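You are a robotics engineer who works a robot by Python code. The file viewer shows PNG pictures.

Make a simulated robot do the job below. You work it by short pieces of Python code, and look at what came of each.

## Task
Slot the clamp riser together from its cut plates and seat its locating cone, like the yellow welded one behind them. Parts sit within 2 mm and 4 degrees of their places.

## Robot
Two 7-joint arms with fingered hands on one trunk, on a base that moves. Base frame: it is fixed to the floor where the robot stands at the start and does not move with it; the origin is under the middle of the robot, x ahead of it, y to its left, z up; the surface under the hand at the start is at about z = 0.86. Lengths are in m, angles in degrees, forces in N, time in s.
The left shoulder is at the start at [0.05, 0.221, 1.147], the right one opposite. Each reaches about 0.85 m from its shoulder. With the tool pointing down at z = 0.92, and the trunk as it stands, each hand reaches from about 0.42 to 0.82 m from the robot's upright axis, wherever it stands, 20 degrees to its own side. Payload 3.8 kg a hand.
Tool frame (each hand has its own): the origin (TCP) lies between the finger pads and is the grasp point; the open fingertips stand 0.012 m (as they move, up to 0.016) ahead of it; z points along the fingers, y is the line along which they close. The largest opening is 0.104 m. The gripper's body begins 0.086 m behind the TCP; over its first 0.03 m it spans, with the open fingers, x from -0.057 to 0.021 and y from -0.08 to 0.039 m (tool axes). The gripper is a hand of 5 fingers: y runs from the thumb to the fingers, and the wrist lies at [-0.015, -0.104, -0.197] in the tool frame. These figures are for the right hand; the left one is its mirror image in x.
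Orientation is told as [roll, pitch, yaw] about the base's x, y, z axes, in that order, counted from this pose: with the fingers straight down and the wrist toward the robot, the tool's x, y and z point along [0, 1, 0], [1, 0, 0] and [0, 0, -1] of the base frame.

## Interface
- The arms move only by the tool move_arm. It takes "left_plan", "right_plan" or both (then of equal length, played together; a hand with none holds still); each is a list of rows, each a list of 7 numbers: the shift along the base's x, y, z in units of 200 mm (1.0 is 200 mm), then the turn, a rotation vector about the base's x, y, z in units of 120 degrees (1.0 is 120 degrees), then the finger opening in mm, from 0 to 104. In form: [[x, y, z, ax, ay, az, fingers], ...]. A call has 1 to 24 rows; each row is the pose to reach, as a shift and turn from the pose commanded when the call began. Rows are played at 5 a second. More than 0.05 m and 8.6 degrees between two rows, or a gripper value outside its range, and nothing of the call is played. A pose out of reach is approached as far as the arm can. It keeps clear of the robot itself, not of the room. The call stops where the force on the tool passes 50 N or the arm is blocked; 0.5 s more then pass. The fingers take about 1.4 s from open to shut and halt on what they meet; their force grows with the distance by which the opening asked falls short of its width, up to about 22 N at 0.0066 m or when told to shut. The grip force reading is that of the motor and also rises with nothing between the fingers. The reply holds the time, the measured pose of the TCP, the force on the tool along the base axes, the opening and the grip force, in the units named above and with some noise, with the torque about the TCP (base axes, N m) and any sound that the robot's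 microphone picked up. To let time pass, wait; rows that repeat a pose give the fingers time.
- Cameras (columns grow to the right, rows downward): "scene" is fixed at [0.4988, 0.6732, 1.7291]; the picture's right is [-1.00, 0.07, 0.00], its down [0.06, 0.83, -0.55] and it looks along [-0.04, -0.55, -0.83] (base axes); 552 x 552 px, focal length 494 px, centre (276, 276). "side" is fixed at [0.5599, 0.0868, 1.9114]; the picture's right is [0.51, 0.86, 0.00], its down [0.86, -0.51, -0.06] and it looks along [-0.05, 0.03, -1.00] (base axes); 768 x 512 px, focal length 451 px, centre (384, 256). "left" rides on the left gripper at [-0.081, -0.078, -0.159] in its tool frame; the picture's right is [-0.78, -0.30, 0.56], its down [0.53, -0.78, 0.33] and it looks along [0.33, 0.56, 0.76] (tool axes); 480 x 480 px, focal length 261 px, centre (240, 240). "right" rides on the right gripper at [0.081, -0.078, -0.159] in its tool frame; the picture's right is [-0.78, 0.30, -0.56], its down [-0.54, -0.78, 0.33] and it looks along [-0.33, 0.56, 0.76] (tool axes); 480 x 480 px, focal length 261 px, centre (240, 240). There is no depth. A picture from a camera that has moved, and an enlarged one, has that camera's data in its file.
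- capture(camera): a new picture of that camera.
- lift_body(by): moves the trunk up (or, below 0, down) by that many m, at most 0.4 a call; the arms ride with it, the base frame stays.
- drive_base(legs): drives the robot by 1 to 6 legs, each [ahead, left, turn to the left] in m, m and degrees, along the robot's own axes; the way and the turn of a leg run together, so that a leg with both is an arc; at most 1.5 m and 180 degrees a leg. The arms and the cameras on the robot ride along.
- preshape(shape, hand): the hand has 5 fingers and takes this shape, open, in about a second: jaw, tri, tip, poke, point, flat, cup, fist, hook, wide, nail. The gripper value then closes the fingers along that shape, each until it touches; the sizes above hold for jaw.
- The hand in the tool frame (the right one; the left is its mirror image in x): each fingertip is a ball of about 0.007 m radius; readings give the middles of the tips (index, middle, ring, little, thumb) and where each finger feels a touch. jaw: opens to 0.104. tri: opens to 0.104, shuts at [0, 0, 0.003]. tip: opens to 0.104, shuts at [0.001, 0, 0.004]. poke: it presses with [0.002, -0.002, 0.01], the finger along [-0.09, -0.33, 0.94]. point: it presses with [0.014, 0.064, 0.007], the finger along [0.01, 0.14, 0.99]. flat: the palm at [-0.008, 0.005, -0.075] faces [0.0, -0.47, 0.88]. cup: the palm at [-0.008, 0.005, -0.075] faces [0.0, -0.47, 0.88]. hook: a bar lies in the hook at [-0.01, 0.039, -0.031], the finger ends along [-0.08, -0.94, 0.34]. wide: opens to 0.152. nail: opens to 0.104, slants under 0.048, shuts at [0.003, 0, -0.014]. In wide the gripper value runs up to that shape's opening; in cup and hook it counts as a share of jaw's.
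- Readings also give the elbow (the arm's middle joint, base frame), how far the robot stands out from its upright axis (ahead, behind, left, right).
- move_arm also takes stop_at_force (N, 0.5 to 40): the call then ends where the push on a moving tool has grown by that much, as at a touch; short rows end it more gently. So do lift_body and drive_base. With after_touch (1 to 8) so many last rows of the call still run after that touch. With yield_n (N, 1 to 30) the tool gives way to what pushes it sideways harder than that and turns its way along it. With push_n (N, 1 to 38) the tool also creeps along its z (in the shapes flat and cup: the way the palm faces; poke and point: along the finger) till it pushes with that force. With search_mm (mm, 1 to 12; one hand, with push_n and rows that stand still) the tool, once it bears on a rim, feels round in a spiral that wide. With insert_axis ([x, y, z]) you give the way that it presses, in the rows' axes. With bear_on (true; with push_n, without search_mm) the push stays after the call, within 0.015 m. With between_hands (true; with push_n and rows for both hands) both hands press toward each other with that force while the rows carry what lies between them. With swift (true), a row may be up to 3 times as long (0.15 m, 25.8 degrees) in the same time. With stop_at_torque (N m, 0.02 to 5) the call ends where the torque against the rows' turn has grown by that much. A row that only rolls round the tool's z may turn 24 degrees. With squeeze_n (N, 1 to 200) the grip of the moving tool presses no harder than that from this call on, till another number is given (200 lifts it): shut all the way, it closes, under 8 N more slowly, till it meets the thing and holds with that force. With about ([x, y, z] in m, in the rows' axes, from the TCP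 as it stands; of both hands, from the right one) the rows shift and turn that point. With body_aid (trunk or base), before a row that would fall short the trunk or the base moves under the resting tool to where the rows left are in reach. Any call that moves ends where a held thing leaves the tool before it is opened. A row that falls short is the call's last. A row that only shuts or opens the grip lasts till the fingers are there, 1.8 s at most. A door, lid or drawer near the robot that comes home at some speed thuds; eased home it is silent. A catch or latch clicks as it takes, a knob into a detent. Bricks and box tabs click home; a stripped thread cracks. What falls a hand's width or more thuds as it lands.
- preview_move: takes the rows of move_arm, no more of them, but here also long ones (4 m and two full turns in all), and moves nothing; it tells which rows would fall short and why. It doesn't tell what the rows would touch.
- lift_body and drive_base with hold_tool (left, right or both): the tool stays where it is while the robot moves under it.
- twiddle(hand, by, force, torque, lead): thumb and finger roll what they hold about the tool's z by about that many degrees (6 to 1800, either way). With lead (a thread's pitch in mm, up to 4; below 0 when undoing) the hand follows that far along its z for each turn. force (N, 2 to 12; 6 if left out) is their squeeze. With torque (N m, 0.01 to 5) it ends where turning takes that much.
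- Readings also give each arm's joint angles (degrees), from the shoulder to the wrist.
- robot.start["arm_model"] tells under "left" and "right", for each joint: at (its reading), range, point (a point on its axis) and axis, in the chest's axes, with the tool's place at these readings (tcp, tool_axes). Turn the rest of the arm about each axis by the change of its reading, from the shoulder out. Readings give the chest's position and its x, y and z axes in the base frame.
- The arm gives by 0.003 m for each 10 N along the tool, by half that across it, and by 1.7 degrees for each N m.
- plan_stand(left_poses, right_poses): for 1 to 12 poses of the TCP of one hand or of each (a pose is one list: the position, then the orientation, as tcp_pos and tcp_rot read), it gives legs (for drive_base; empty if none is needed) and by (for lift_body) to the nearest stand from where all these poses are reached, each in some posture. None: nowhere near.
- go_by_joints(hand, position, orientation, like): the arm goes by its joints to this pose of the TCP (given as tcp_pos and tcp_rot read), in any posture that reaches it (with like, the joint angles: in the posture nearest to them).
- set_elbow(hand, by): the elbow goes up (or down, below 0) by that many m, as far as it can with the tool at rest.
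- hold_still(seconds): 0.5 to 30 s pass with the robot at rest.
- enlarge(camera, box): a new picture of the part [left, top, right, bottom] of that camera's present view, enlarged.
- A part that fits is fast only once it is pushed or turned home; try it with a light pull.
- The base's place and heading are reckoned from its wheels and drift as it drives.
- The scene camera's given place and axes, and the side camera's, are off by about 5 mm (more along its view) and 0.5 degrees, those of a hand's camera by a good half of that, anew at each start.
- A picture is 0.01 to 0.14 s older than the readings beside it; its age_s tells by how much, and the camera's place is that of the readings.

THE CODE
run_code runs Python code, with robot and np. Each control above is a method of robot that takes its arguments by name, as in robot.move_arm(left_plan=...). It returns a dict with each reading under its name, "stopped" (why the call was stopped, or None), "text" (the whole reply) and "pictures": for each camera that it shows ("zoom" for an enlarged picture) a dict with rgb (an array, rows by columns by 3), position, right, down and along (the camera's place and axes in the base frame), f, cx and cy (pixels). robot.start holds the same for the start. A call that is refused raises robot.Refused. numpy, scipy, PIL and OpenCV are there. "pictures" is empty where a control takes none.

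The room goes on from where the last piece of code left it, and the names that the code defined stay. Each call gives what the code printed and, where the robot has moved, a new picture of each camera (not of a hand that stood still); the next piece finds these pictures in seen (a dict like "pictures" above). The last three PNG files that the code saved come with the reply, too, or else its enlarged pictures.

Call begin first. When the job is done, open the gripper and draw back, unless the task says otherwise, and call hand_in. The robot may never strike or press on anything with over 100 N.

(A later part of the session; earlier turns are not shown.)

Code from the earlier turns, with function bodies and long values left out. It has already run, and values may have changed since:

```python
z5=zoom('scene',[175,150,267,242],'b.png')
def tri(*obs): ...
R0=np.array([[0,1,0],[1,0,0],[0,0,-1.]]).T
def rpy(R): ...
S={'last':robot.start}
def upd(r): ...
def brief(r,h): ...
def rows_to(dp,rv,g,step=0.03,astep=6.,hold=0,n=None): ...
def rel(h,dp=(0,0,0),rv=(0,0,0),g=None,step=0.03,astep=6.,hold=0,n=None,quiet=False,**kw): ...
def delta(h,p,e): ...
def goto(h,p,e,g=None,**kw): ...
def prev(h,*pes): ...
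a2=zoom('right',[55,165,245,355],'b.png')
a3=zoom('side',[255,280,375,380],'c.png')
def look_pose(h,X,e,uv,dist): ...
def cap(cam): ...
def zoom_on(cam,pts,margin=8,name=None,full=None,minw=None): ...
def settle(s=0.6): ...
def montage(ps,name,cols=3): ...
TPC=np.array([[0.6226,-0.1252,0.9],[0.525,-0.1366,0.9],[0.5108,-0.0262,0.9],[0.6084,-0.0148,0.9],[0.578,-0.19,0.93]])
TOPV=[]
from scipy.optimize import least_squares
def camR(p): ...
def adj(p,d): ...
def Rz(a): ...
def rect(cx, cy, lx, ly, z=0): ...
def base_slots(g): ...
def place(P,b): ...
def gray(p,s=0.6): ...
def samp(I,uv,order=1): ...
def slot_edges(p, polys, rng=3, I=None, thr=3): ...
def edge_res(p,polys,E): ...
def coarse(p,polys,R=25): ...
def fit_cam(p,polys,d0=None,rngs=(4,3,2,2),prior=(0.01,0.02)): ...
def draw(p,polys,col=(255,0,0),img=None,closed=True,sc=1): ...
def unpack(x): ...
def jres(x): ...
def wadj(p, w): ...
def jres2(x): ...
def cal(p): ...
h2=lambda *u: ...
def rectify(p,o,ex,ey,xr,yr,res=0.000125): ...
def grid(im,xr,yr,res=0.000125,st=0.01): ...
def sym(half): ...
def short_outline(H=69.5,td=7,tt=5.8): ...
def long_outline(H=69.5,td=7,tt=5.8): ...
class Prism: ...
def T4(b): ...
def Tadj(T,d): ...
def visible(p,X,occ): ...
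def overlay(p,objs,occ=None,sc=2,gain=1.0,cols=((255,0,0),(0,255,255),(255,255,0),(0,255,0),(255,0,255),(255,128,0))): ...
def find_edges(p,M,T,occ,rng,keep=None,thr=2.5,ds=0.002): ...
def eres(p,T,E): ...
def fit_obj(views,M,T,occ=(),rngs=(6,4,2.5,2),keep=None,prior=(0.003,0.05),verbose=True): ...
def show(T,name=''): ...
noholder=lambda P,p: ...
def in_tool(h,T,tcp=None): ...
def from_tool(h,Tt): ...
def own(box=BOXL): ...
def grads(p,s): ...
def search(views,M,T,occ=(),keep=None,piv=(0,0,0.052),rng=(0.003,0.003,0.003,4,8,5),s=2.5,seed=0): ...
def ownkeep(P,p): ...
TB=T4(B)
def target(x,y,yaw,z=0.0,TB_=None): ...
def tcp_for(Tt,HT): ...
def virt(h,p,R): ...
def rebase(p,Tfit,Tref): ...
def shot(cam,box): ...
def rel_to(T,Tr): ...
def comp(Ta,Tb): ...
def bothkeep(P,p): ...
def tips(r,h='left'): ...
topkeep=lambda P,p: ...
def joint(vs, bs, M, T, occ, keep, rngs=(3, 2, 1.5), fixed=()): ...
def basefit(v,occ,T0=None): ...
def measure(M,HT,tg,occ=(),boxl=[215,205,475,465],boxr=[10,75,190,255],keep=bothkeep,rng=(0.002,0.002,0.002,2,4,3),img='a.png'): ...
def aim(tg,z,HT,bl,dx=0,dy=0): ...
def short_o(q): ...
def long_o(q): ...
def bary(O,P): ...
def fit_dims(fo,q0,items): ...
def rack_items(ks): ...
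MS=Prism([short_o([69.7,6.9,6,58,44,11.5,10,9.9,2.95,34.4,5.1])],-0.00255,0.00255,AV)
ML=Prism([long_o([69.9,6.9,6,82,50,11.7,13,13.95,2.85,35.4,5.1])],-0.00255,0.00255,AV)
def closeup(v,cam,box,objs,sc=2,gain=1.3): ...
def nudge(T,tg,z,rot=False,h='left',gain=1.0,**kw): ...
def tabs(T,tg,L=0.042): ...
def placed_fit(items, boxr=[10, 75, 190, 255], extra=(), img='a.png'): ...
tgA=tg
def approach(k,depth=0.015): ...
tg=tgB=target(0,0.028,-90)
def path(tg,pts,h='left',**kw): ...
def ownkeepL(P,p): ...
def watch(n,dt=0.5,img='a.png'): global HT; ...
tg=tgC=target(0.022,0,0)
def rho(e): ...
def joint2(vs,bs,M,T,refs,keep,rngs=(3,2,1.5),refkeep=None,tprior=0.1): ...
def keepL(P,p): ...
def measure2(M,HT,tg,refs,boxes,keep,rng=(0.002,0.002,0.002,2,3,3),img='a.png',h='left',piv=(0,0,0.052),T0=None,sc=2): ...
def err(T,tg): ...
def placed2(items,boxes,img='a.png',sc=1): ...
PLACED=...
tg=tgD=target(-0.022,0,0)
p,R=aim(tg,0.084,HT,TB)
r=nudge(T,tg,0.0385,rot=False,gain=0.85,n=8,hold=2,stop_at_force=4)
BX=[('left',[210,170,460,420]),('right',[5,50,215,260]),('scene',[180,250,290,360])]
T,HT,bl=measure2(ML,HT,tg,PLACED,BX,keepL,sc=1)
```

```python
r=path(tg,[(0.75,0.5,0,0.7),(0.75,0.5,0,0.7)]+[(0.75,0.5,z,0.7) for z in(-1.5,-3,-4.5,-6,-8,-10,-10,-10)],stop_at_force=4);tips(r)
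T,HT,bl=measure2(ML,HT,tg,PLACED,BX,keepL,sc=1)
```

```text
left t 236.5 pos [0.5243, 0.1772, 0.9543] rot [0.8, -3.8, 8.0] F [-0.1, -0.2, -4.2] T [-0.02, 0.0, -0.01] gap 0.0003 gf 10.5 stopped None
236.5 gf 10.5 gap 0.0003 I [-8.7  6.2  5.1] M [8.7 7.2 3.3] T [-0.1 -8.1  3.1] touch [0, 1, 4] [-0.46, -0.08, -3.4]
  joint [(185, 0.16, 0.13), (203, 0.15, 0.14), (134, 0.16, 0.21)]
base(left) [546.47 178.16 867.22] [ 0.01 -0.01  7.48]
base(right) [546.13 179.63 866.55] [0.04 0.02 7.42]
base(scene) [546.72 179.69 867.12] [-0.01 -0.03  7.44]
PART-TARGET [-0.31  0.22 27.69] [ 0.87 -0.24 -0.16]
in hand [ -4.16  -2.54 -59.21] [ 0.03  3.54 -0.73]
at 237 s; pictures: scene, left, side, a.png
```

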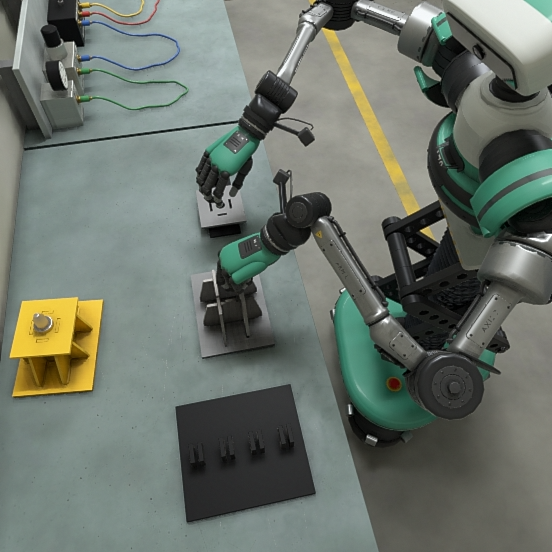

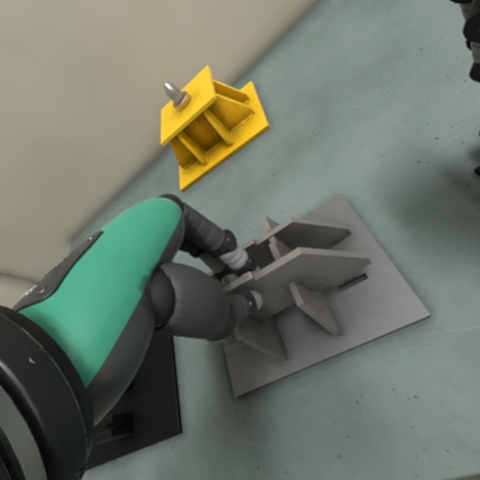

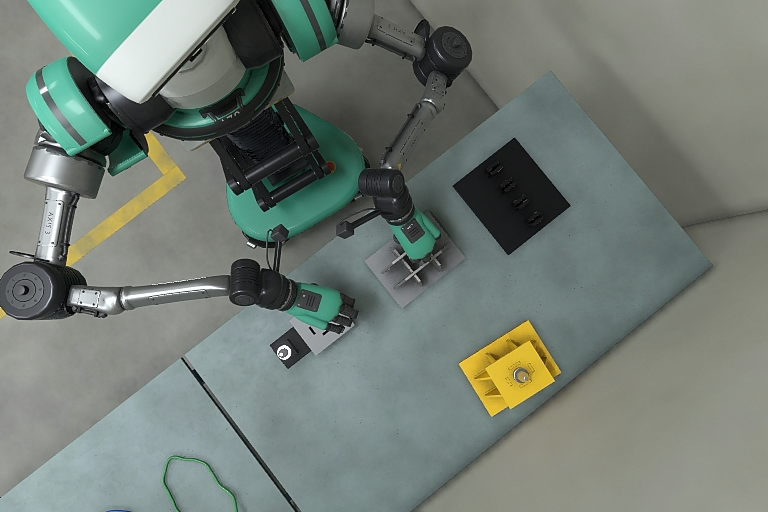

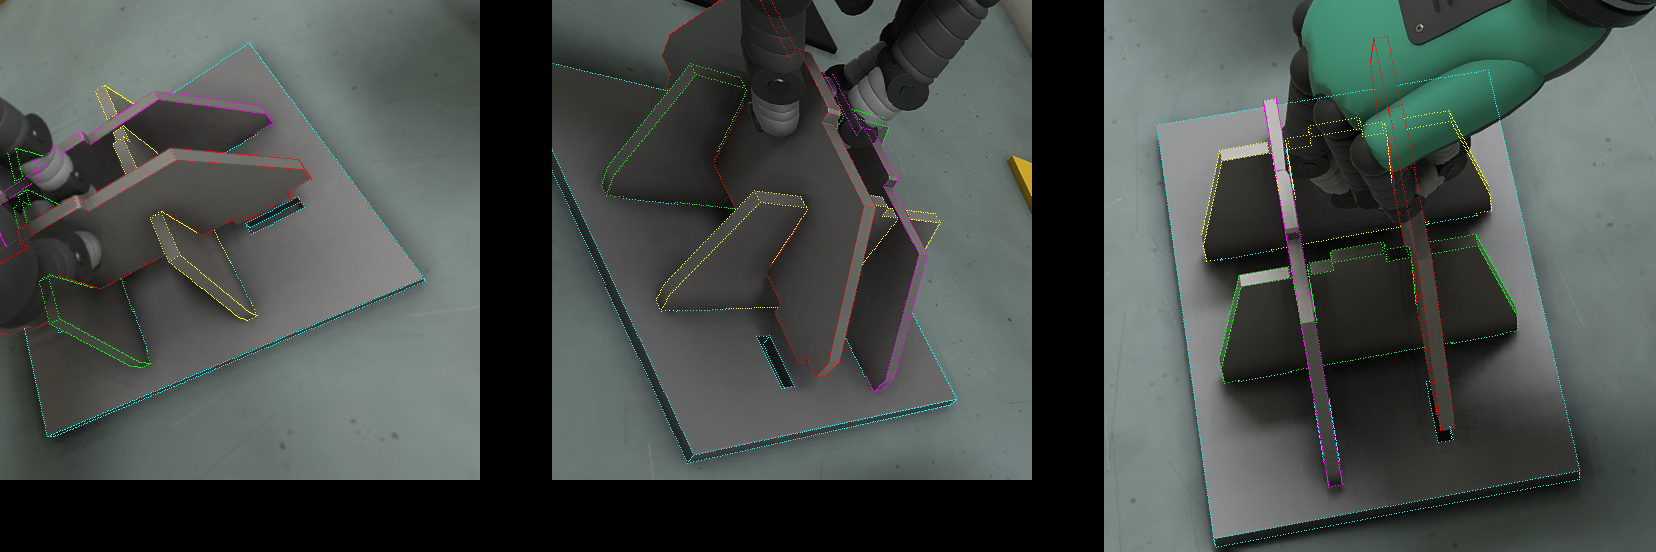

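```python
r=rel('left',[0.0002,0.0003,-0.018],rv=[-0.5,0,0],n=8,hold=2,stop_at_force=4);tips(r)
BX=[('left',[205,160,460,415]),('right',[5,60,205,260]),('scene',[180,250,290,360])]
T,HT,bl=measure2(ML,HT,tg,PLACED,BX,keepL,sc=1);tabs(T,tg,0.059)
```

```text
left t 238.7 pos [0.5242, 0.1773, 0.9389] rot [0.8, -3.8, 8.0] F [0.3, 0.2, -4.0] T [0.02, 0.01, -0.02] gap 0.0003 gf 10.7 stopped None
238.7 gf 10.7 gap 0.0003 I [-9.   6.   3.7] M [7.8 6.3 4.1] T [-0.1 -8.1  3.1] touch [0, 1, 4] [0.38, 0.1, -3.6]
  joint [(187, 0.13, 0.15), (196, 0.17, 0.21), (121, 0.17, 0.21)]
base(left) [546.82 179.22 867.03] [0.02 0.01 7.43]
base(right) [546.09 179.62 866.52] [0.05 0.02 7.4 ]
base(scene) [546.72 179.71 867.16] [-0.01 -0.02  7.44]
PART-TARGET [-0.62  0.04 10.84] [ 0.76 -0.06 -0.14]
in hand [ -3.99  -1.83 -60.88] [-0.07  3.74 -0.76]
   tabs near [-0.75  0.14  3.16] far [-0.47  0.13  4.72]
at 239 s; pictures: scene, left, side, a.png
```

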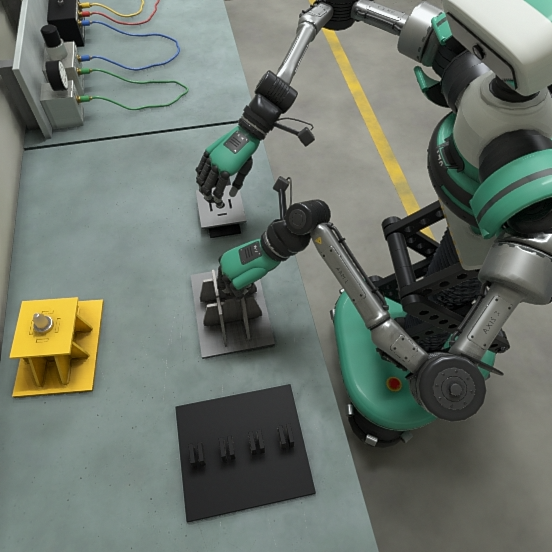

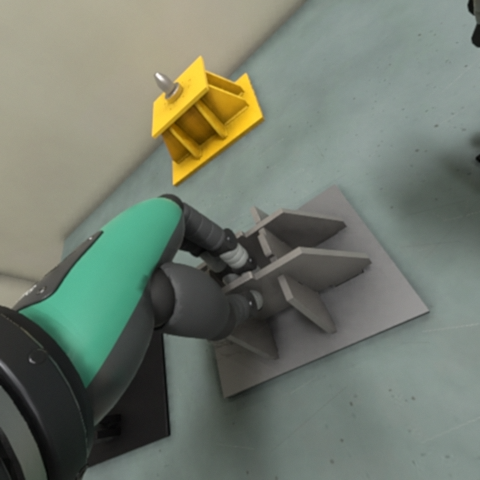

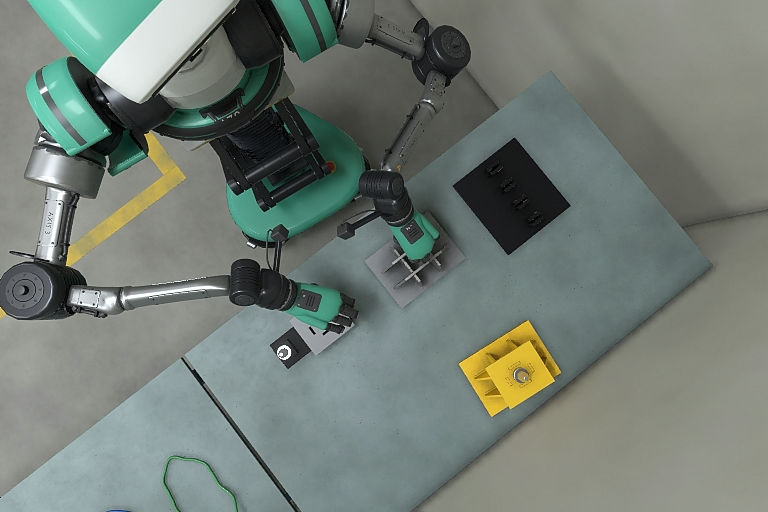

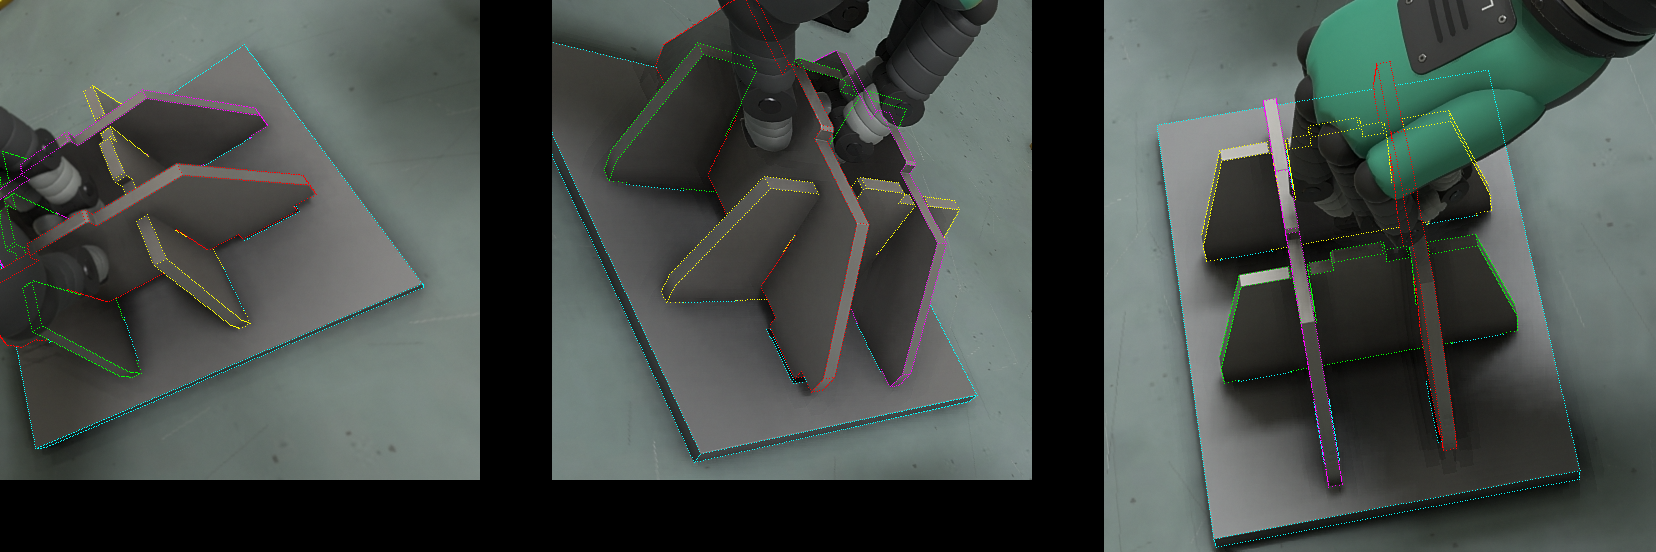

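```python
r=path(tg,[(0.8,0,-0.5),(0.8,0,-1.5),(0.8,0,-2.5),(0.8,0,-4),(0.8,0,-5.5),(0.8,0,-7),(0.8,0,-7),(0.8,0,-7)],stop_at_force=4);tips(r)
T,HT,bl=measure2(ML,HT,tg,PLACED,BX,keepL,sc=1);tabs(T,tg,0.059)
```

```text
left t 240.5 pos [0.5256, 0.1776, 0.9293] rot [0.4, -3.5, 7.9] F [0.0, 0.2, -3.0] T [0.03, 0.03, 0.02] gap 0.0003 gf 10.7 stopped None
240.5 gf 10.7 gap 0.0003 I [-9.   6.   3.7] M [7.8 6.3 4.1] T [ 0.3 -9.4  2.6] touch [0, 1, 4] [-0.48, 0.38, -3.24]
  joint [(162, 0.16, 0.12), (166, 0.2, 0.15), (116, 0.32, 0.19)]
base(left) [546.02 178.13 866.94] [-0.    0.03  7.46]
base(right) [546.21 179.67 866.38] [0.05 0.03 7.43]
base(scene) [546.75 179.8  867.44] [ 0.04 -0.02  7.46]
PART-TARGET [-0.07  0.03  2.76] [ 0.92  0.5  -0.33]
in hand [ -5.41  -2.51 -59.35] [ 0.47  4.02 -0.8 ]
   tabs near [-0.48  0.15 -5.09] far [ 0.21  0.13 -3.18]
at 241 s; pictures: scene, left, side, a.png
```

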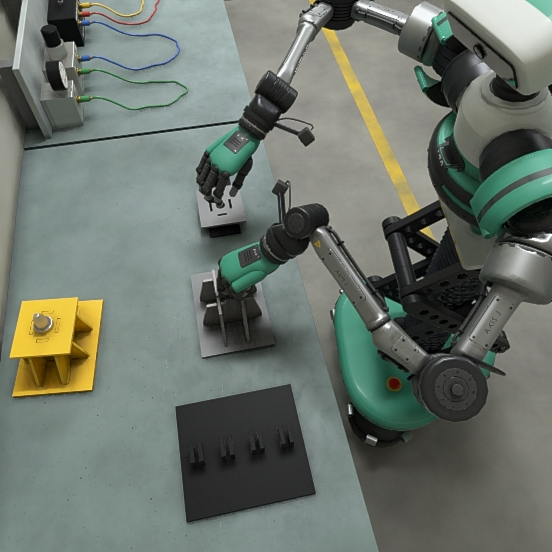

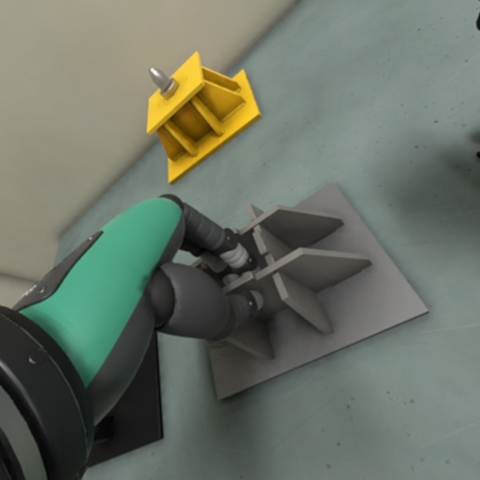

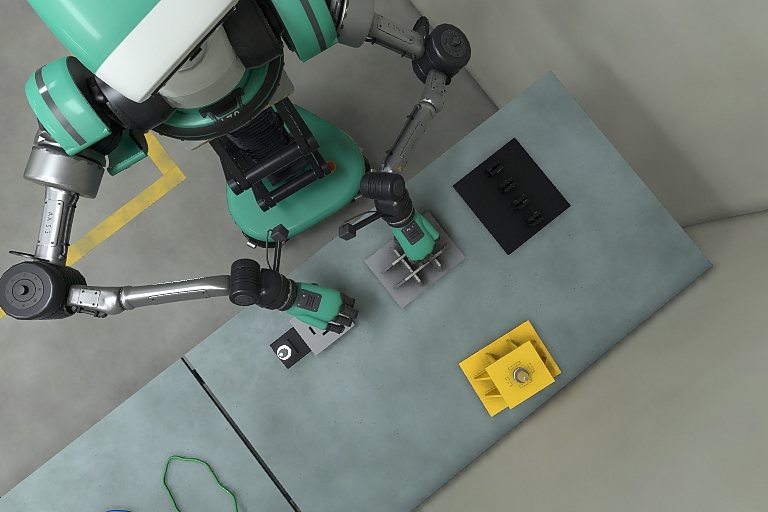

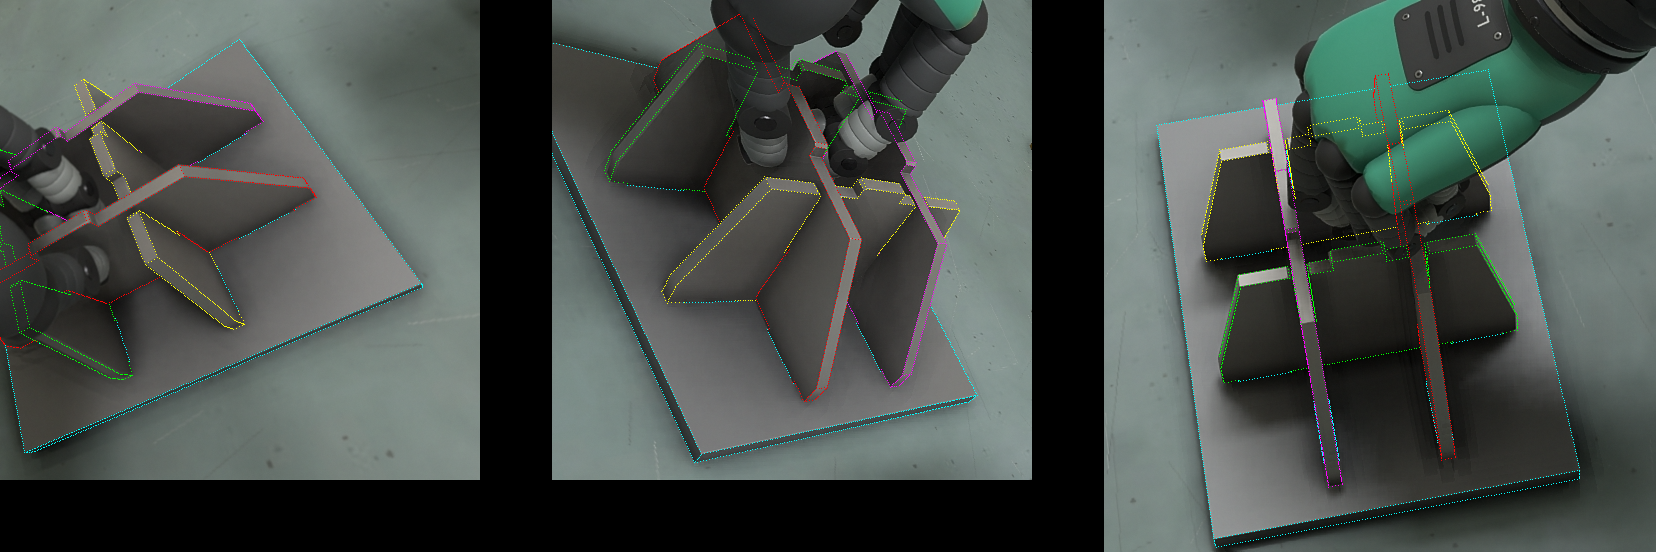

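```python
r=path(tg,[(-0.2,0,-1),(-0.3,0,-2),(-0.3,0,-3),(-0.3,0,-4),(-0.3,0,-5),(-0.3,0,-5),(-0.3,0,-5)],stop_at_force=6);tips(r)
T,HT,bl=measure2(ML,HT,tg,PLACED,BX,keepL,sc=1);tabs(T,tg,0.059)
```

```text
left t 242.1 pos [0.5243, 0.179, 0.9269] rot [0.4, -3.6, 8.0] F [-0.6, 2.6, 1.0] T [0.01, -0.03, 0.04] gap 0.0003 gf 10.5 stopped None
242.1 gf 10.5 gap 0.0003 I [-10.1   6.    3.1] M [7.8 6.3 4.1] T [-0.9 -7.6  3.2] touch [0, 1, 4] [-0.35, 1.96, 0.87]
  joint [(165, 0.15, 0.15), (164, 0.21, 0.18), (106, 0.32, 0.25)]
base(left) [545.68 177.89 866.65] [0.   0.02 7.51]
base(right) [546.17 179.67 866.42] [0.02 0.03 7.41]
base(scene) [546.75 179.79 867.4 ] [ 0.02 -0.01  7.46]
PART-TARGET [ 0.01 -0.27  0.27] [-0.05 -0.06 -0.3 ]
in hand [ -4.74  -4.58 -59.77] [-0.5   3.56 -0.82]
   tabs near [-0.29 -0.28 -6.58] far [ 0.32 -0.28 -6.68]
at 242 s; pictures: scene, side, a.png
```

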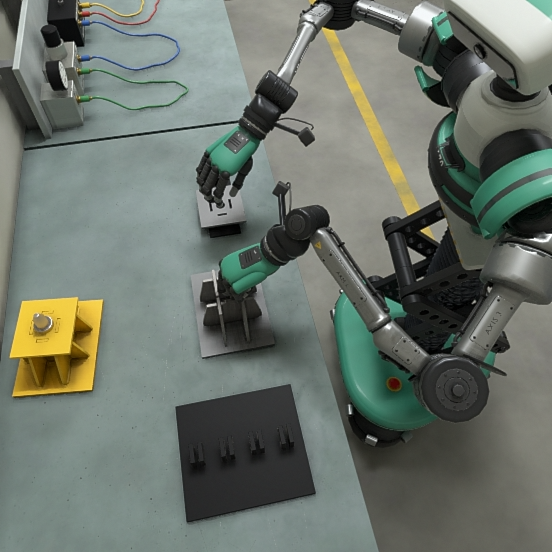

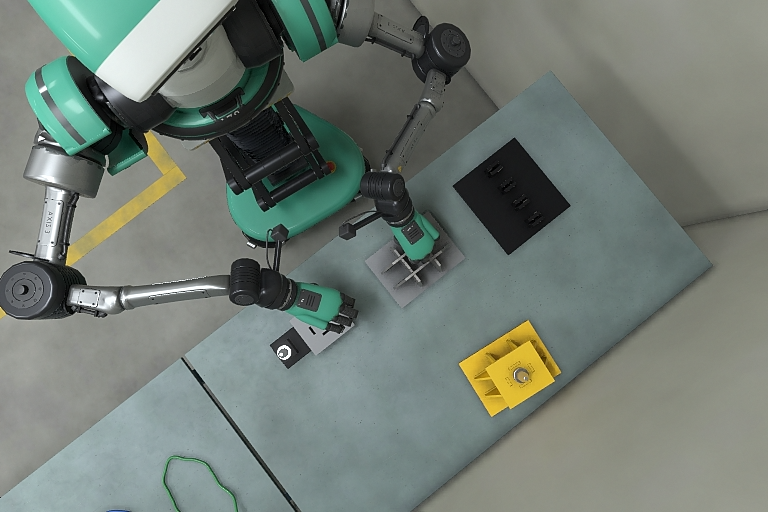

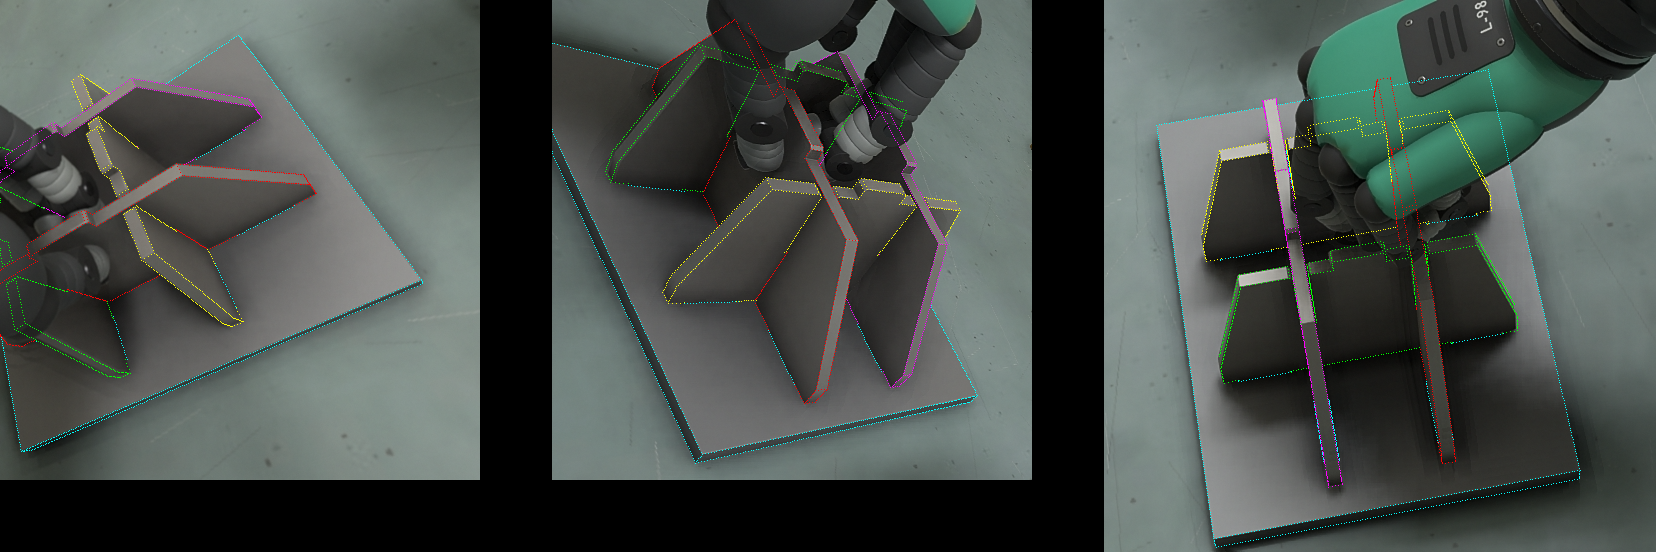

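```python
r=rel('left',g=13,hold=2);tips(r)
r=rel('left',[-0.001,0,0.04],step=0.005,stop_at_force=4)
r=rel('left',[0.0,0.03,0.04],step=0.02,hold=1)
settle(0.5)
PLACED=placed2([(MS,PLACED[0][1],tgA),(MS,PLACED[1][1],tgB),(ML,PLACED[2][1],tgC),(ML,T,tgD)],[('left',[230,160,460,390]),('right',[5,60,205,260]),('scene',[180,250,290,360])])
```

```text
left t 244.8 pos [0.5243, 0.1792, 0.927] rot [0.4, -3.6, 8.0] F [0.5, 1.0, 0.2] T [0.02, 0.01, 0.03] gap 0.0119 gf 0.0 stopped None
244.8 gf 0.0 gap 0.0119 I [-7.7 14.1  3.8] M [ 9.1 13.9  4.6] T [ -1.2 -14.8   4.3] touch [] [-0.01, 0.15, -0.44]
left t 247.1 pos [0.5234, 0.1771, 0.9655] rot [0.4, -3.6, 8.0] F [1.1, -0.2, -0.7] T [0.01, 0.04, -0.01] gap 0.0119 gf 0.0 stopped None
left t 248.1 pos [0.5233, 0.2063, 1.0055] rot [0.4, -3.6, 8.0] F [-0.2, 0.5, 0.5] T [0.01, 0.0, 0.01] gap 0.0119 gf 0.0 stopped None
  joint [(220, 0.06, 0.21), (209, 0.08, 0.24), (200, 0.13, 0.17)]
placed 0 [0.   0.01 0.43] [-0.03 -0.03  0.45]
  joint [(225, 0.07, 0.18), (198, 0.06, 0.2), (328, 0.12, 0.14)]
placed 1 [0.11 0.32 0.37] [-0.05 -0.01  0.33]
  joint [(294, 0.08, 0.15), (216, 0.08, 0.14), (226, 0.14, 0.15)]
placed 2 [0.3  0.37 0.11] [-0.01 -0.17  0.13]
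  joint [(298, 0.07, 0.15), (247, 0.08, 0.15), (157, 0.16, 0.31)]
placed 3 [ 0.05 -0.35  0.26] [-0.07 -0.06 -0.31]
base [545.67 178.85 866.63] [-0.   -0.01  7.43]
base [546.17 179.63 866.42] [0.03 0.   7.38]
base [546.71 179.6  867.05] [-0.01 -0.02  7.48]
at 249 s; pictures: scene, left, side, a.png
```

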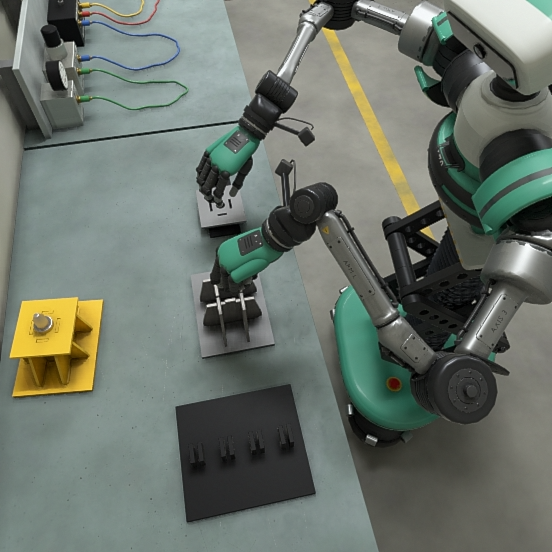

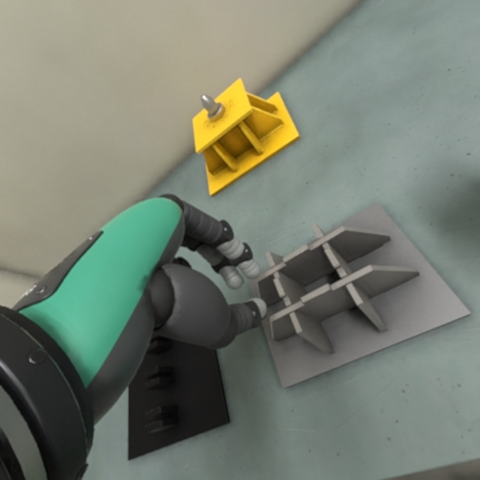

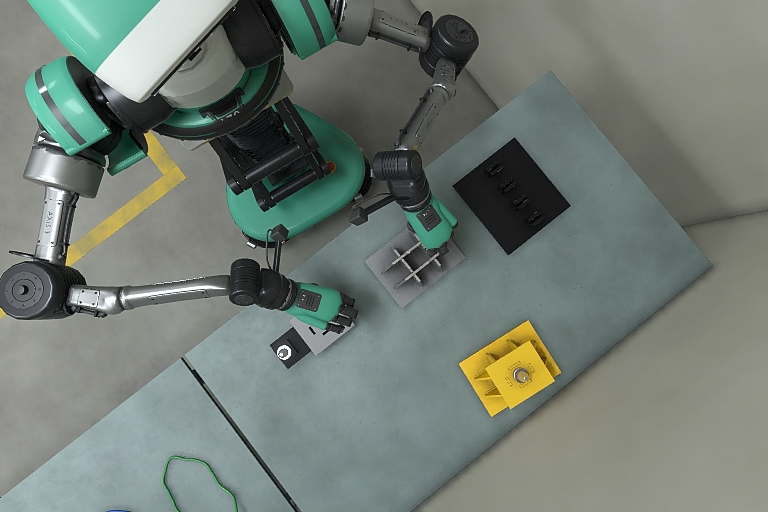

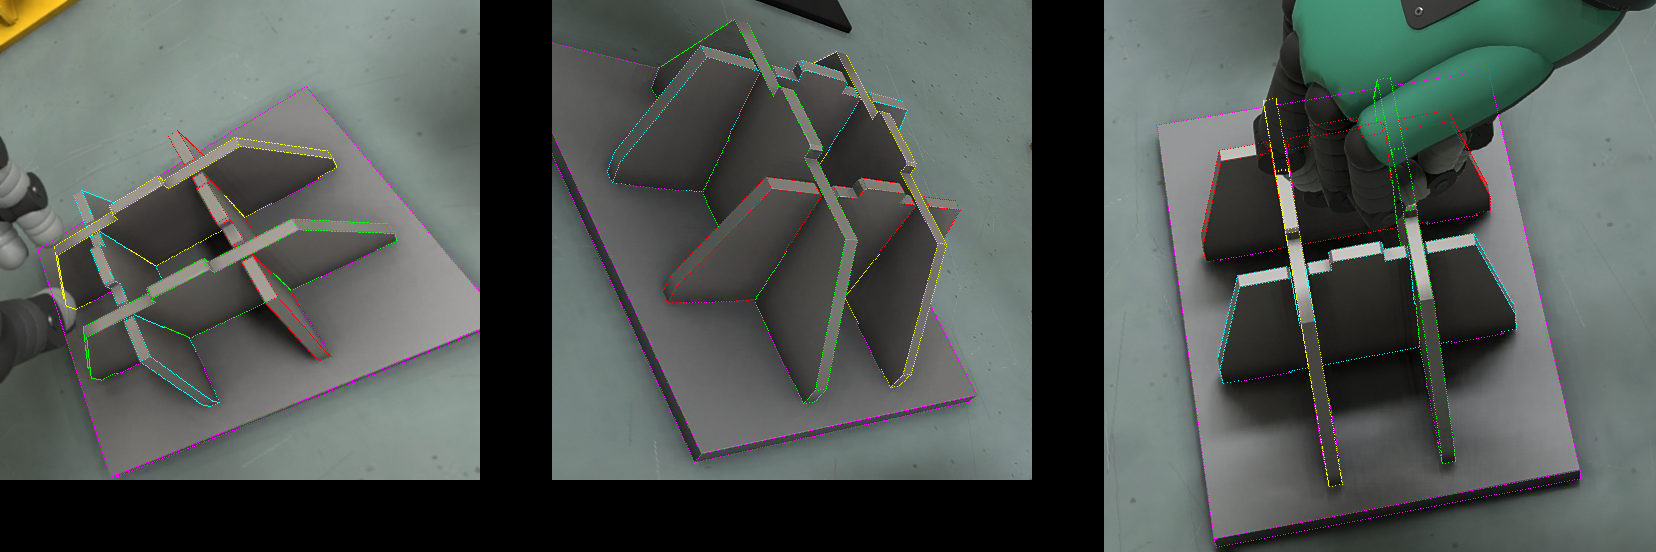

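```python
r=goto('left',[0.53,0.36,1.05],[0,0,-20],g=30,step=0.025)
r=goto('right',[0.52,-0.15,1.03],[0,0,7],g=104,step=0.02,hold=2);settle(1)
tv=[cal(p) for p in TOPV]+[cal(zoom_on('right',TPC,6)),cal(zoom_on('scene',TPC,4)),cal(dict(a3,cam='side'))]
def circ(r_,n=24): return np.c_[r_*np.cos(np.arange(n)*2*np.pi/n),r_*np.sin(np.arange(n)*2*np.pi/n)]
def top_model(q):
    Lx,Ly,th,sl,ll,w,rh=np.array(q)*1e-3
    return Prism([rect(0,0,Lx,Ly)[:,:2]]+[rect(0,b*0.028,sl,w)[:,:2] for b in(-1,1)]+[rect(a*0.022,0,w,ll)[:,:2] for a in(-1,1)]+[circ(rh,16)],0,th,np.eye(3))
for a,b,c in [((124,242),(387,387),(339,178)),((380,206),(254,208),(279,344)),((429,425),(451,54),(38,256)),((159,465),(588,231),(143,79))]:
    print(tri((cal(dict(z5,cam='scene')),a),(tv[5],b),(cal(dict(a2,cam='right')),c)))
print('hole',tri((cal(dict(z5,cam='scene')),(273,330)),(tv[5],(420,220)),(cal(dict(a2,cam='right')),(210,209))))
print('cone tip',tri((cal(dict(z5,cam='scene')),(226,60)),(tv[0],(428,225)),(tv[1],(423,416)),(tv[2],(431,329))))
montage(tv[3:5],'a.png',2)
```

```text
left t 250.4 pos [0.5314, 0.3632, 1.0495] rot [0.1, -0.3, -19.9] F [0.5, -1.3, 0.1] T [0.02, 0.04, 0.0] gap 0.0303 gf 0.0 stopped None
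right t 252.6 pos [0.5186, -0.1485, 1.0302] rot [0.2, -0.2, 7.1] F [0.6, 0.3, 0.9] T [0.0, 0.03, 0.01] gap 0.0958 gf 0.0 stopped None
(array([ 0.6181, -0.1277,  0.8844]), [0.000353341733016755, 0.0004122577003964193, 0.00035966146189211326])
(array([ 0.5197, -0.1393,  0.8848]), [0.000194665433841948, 0.0003444215856774625, 0.0003389432371953962])
(array([ 0.5056, -0.0295,  0.8832]), [0.00012283325578815575, 0.0002636702899400381, 0.0003800053483738901])
(array([ 0.6044, -0.0168,  0.8843]), [5.656225361288533e-05, 0.0003006302775694879, 0.0002590761133436062])
hole (array([ 0.562 , -0.0779,  0.8855]), [3.1726193187178413e-06, 0.0004119498296735309, 0.0004101042883671883])
cone tip (array([ 0.5745, -0.1812,  0.9246]), [0.0006571643319950632, 0.0002647844900530368, 0.0008736472317060732, 0.00031330313911120527])
at 255 s; pictures: scene, right, left, side, a.png
```

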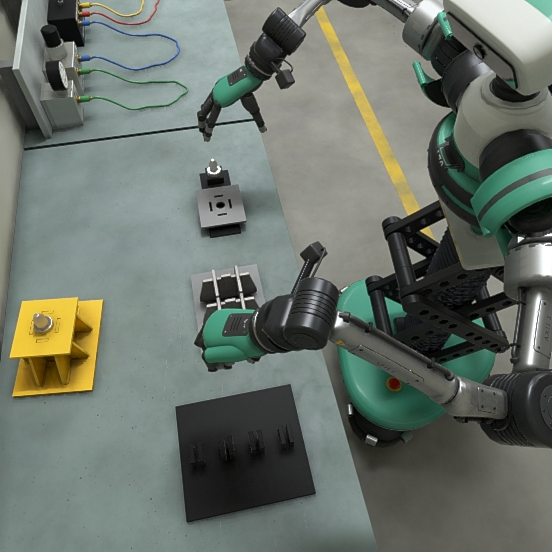

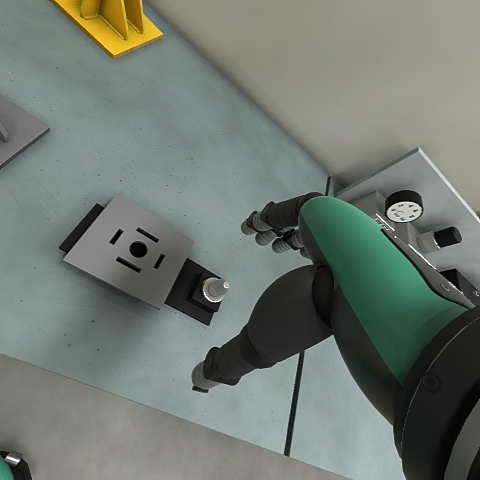

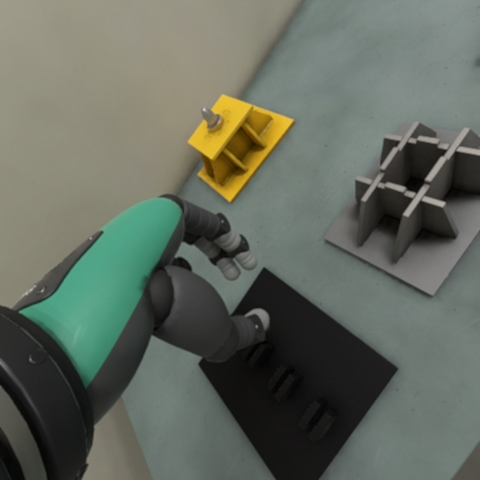

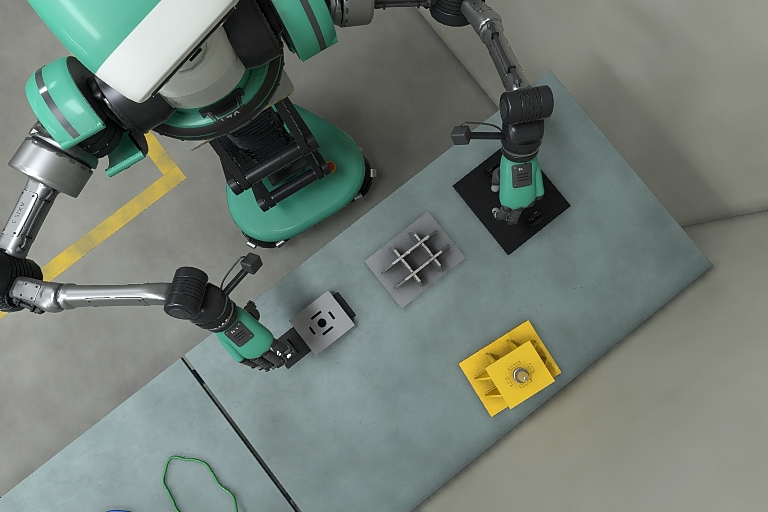

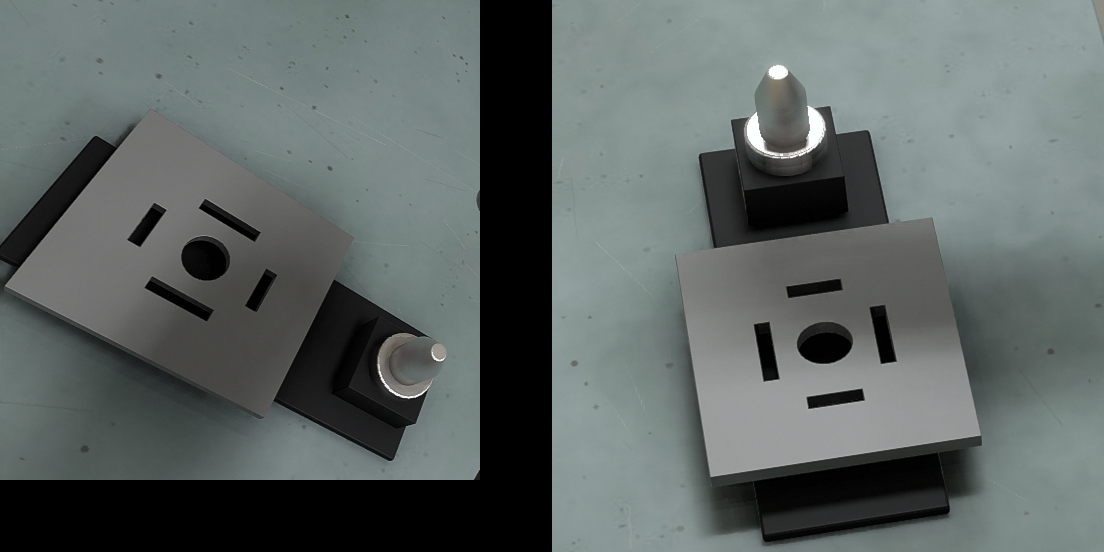

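```python
qt=np.array([100,112,6,20.8,28.8,5.9,10.3]);MT=top_model(qt)
TT=T4([0.562,-0.078,0.8785,7.0])
Ts=[]
for v in tv:
    T=search([v],MT,TT,rng=(0.003,0.003,0.003,.2,.2,1.5),piv=(0,0,0));T=fit_obj([v],MT,T,rngs=(3,2),prior=(0.002,0.002,0.002,0.001,0.001,0.02));show(T,v['cam']);Ts.append(T)
def remap(P,q0,q):
    P=P.copy();q0=np.array(q0)*1e-3;q=np.array(q)*1e-3
    out=(abs(P[:,0])>0.04)|(abs(P[:,1])>0.045);hole=np.hypot(P[:,0],P[:,1])<0.013
    ss=~out&~hole&(abs(P[:,1])>0.02);ls=~out&~hole&~ss
    P[out,:2]*=q[:2]/q0[:2];P[:,2]*=q[2]/q0[2];P[hole,:2]*=q[6]/q0[6]
    P[ss,0]*=q[3]/q0[3];c=np.sign(P[ss,1])*0.028;P[ss,1]=c+(P[ss,1]-c)*q[5]/q0[5]
    P[ls,1]*=q[4]/q0[4];c=np.sign(P[ls,0])*0.022;P[ls,0]=c+(P[ls,0]-c)*q[5]/q0[5]
    return P
for it in range(3):
    MT=top_model(qt);Es=[find_edges(v,MT,T,[],2.5) for v,T in zip(tv,Ts)]
    def f(x):
        o=[]
        for i,(v,E) in enumerate(zip(tv,Es)):
            E=E.copy();E[:,:3]=remap(E[:,:3],qt,x[:7]);d=x[7+6*i:13+6*i];o+=[rho(eres(v,Tadj(Ts[i],d),E)),d/np.r_[[0.002]*3,0.001,0.001,0.01]]
        return np.concatenate(o)
    x=least_squares(f,np.r_[qt,np.zeros(6*len(tv))],x_scale=np.r_[np.ones(7),np.ones(6*len(tv))*1e-3],max_nfev=10).x
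    qt=x[:7];Ts=[Tadj(T,x[7+6*i:13+6*i]) for i,T in enumerate(Ts)];print(qt)
MT=top_model(qt)
for T in Ts:show(T)
montage([overlay(tv[i],[(MT,Ts[i])]) for i in(0,4)],'a.png',2)
r=upd(robot.preshape(shape='wide',hand='right'));print(r['right_fingertips'],r['right_finger_gap'])
for gg in(125,112,100,90):
    r=rel('right',g=gg,hold=3,quiet=True);print(gg,r['right_finger_gap'],r['right_fingertips'])
r=rel('right',g=122,hold=2)
```

```text
fit [(541, 0.26)]
right [562.09 -78.74 877.33] [-0.49 -0.12  7.33]
  fit [(535, 0.14)]
right [561.62 -77.35 877.47] [0.05 0.18 7.31]
  fit [(497, 0.14)]
right [561.33 -77.59 879.02] [ 0.02 -0.01  7.26]
  fit [(486, 0.12)]
right [562.32 -77.52 878.06] [0.05 0.22 7.4 ]
  fit [(505, 0.12)]
scene [562.21 -79.68 877.1 ] [-0.11  0.14  7.19]
  fit [(494, 0.25)]
side [562.15 -79.01 876.99] [-0.05  0.09  7.27]
[ 99.7317 111.933    5.8733  20.9039  28.923    5.8976  10.5374]
[ 99.6886 111.904    5.8675  20.8906  28.8887   5.8962  10.5289]
[ 99.673  111.8975   5.8675  20.8972  28.8913   5.8954  10.5298]
 [561.92 -78.6  877.91] [-0.44 -0.14  7.31]
 [561.41 -77.45 878.01] [0.02 0.16 7.3 ]
 [561.06 -77.65 879.53] [ 0.02 -0.01  7.26]
 [562.09 -77.53 878.57] [0.04 0.21 7.41]
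 [562.06 -77.85 879.25] [-0.05  0.16  7.17]
 [562.15 -78.71 878.91] [-0.06  0.1   7.29]
[[0.0063, 0.0817, -0.013], [-0.0106, 0.0794, -0.0107], [-0.0275, 0.0799, -0.0131], [-0.0446, 0.0728, -0.0331], [-0.0018, -0.082, -0.0141]] 0.1475
125 0.1252 [[0.0064, 0.0696, -0.0029], [-0.0112, 0.0695, -0.0019], [-0.0281, 0.0696, -0.0062], [-0.0429, 0.0673, -0.0269], [-0.0004, -0.0697, -0.0039]]
112 0.1129 [[0.0068, 0.0618, -0.0001], [-0.0111, 0.0625, 0.0023], [-0.0279, 0.0634, -0.0016], [-0.0431, 0.0623, -0.0225], [0.0005, -0.0628, 0.0]]
100 0.098 [[0.0068, 0.0557, 0.0036], [-0.0113, 0.0563, 0.004], [-0.0262, 0.0581, -0.0002], [-0.0419, 0.0531, -0.0181], [0.0007, -0.0566, 0.0021]]
90 0.09 [[0.0061, 0.0528, 0.0047], [-0.0115, 0.0515, 0.0042], [-0.0266, 0.0529, -0.0004], [-0.042, 0.0508, -0.0155], [0.0004, -0.0529, 0.0037]]
right t 266.2 pos [0.5187, -0.1483, 1.0302] rot [0.1, -0.2, 7.1] F [-1.1, -0.3, 1.1] T [-0.02, -0.01, 0.0] gap 0.1161 gf 0.2 stopped None
at 266 s; pictures: scene, right, side
```

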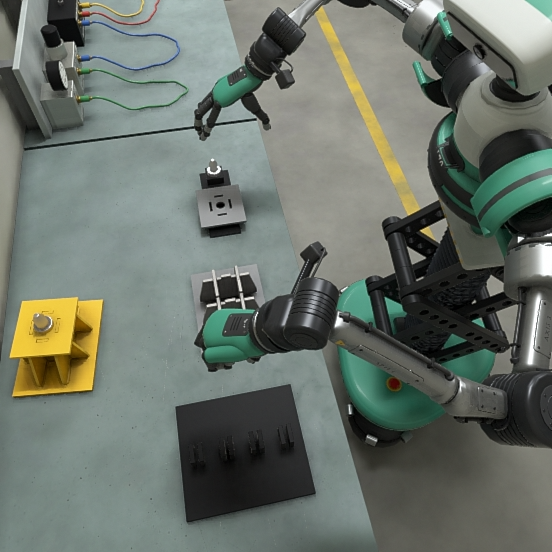

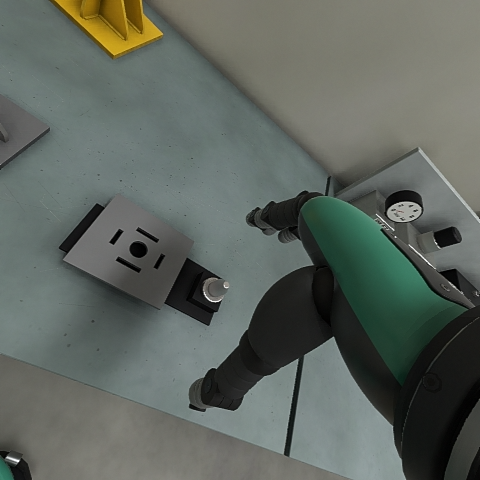

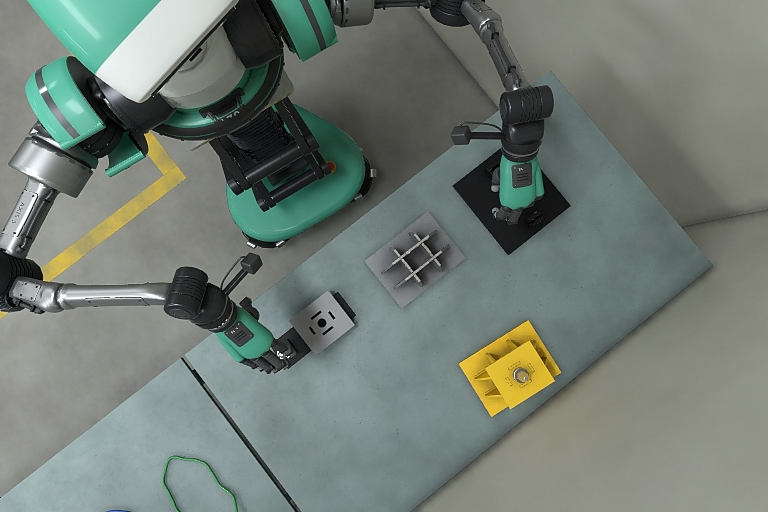

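```python
TT=T4([0.5617,-0.0778,0.8787,7.3])
pg=TT[1]+TT[0]@[0,0.003,0.004]
r=goto('right',pg+[0,0,0.09],[0,0,7.3],step=0.02,hold=1)
r=goto('right',pg+[0,0,0.03],[0,0,7.3],step=0.012,hold=2);settle(0.5)
def keepT(P,p):
    if p['cam']=='right':return P[:,1]>-0.02
    return np.ones(len(P),bool)
def topown(T0,box=[60,150,330,420],rng=(0.003,0.003,0.003,.5,.5,1.5),img='a.png'):
    v=shot('right',box)
    T=search([v],MT,T0,keep=keepT,rng=rng,piv=(0,0,0));T=fit_obj([v],MT,T,keep=keepT,rngs=(3,2));show(T,'top')
    H=in_tool('right',T);show((R0@H[0],R0@H[1]),'rel tool')
    if img:montage([overlay(v,[(MT,T)])],img,1)
    return T,H
T,HT=topown(TT)
```

```text
right t 270.2 pos [0.5639, -0.0747, 0.9706] rot [0.0, 0.1, 7.2] F [-0.3, -0.4, 0.4] T [-0.04, 0.0, 0.02] gap 0.1155 gf 0.0 stopped None
right t 271.9 pos [0.5602, -0.0769, 0.9131] rot [0.0, 0.1, 7.2] F [0.1, 0.0, -0.1] T [-0.01, 0.01, -0.06] gap 0.1155 gf 0.1 stopped None
  fit [(359, 0.13)]
top [562.89 -76.33 878.64] [-0.17  0.04  7.33]
rel tool [  2.69   0.15 -34.36] [-0.17 -0.06  0.13]
at 273 s; pictures: scene, right, side, a.png
```

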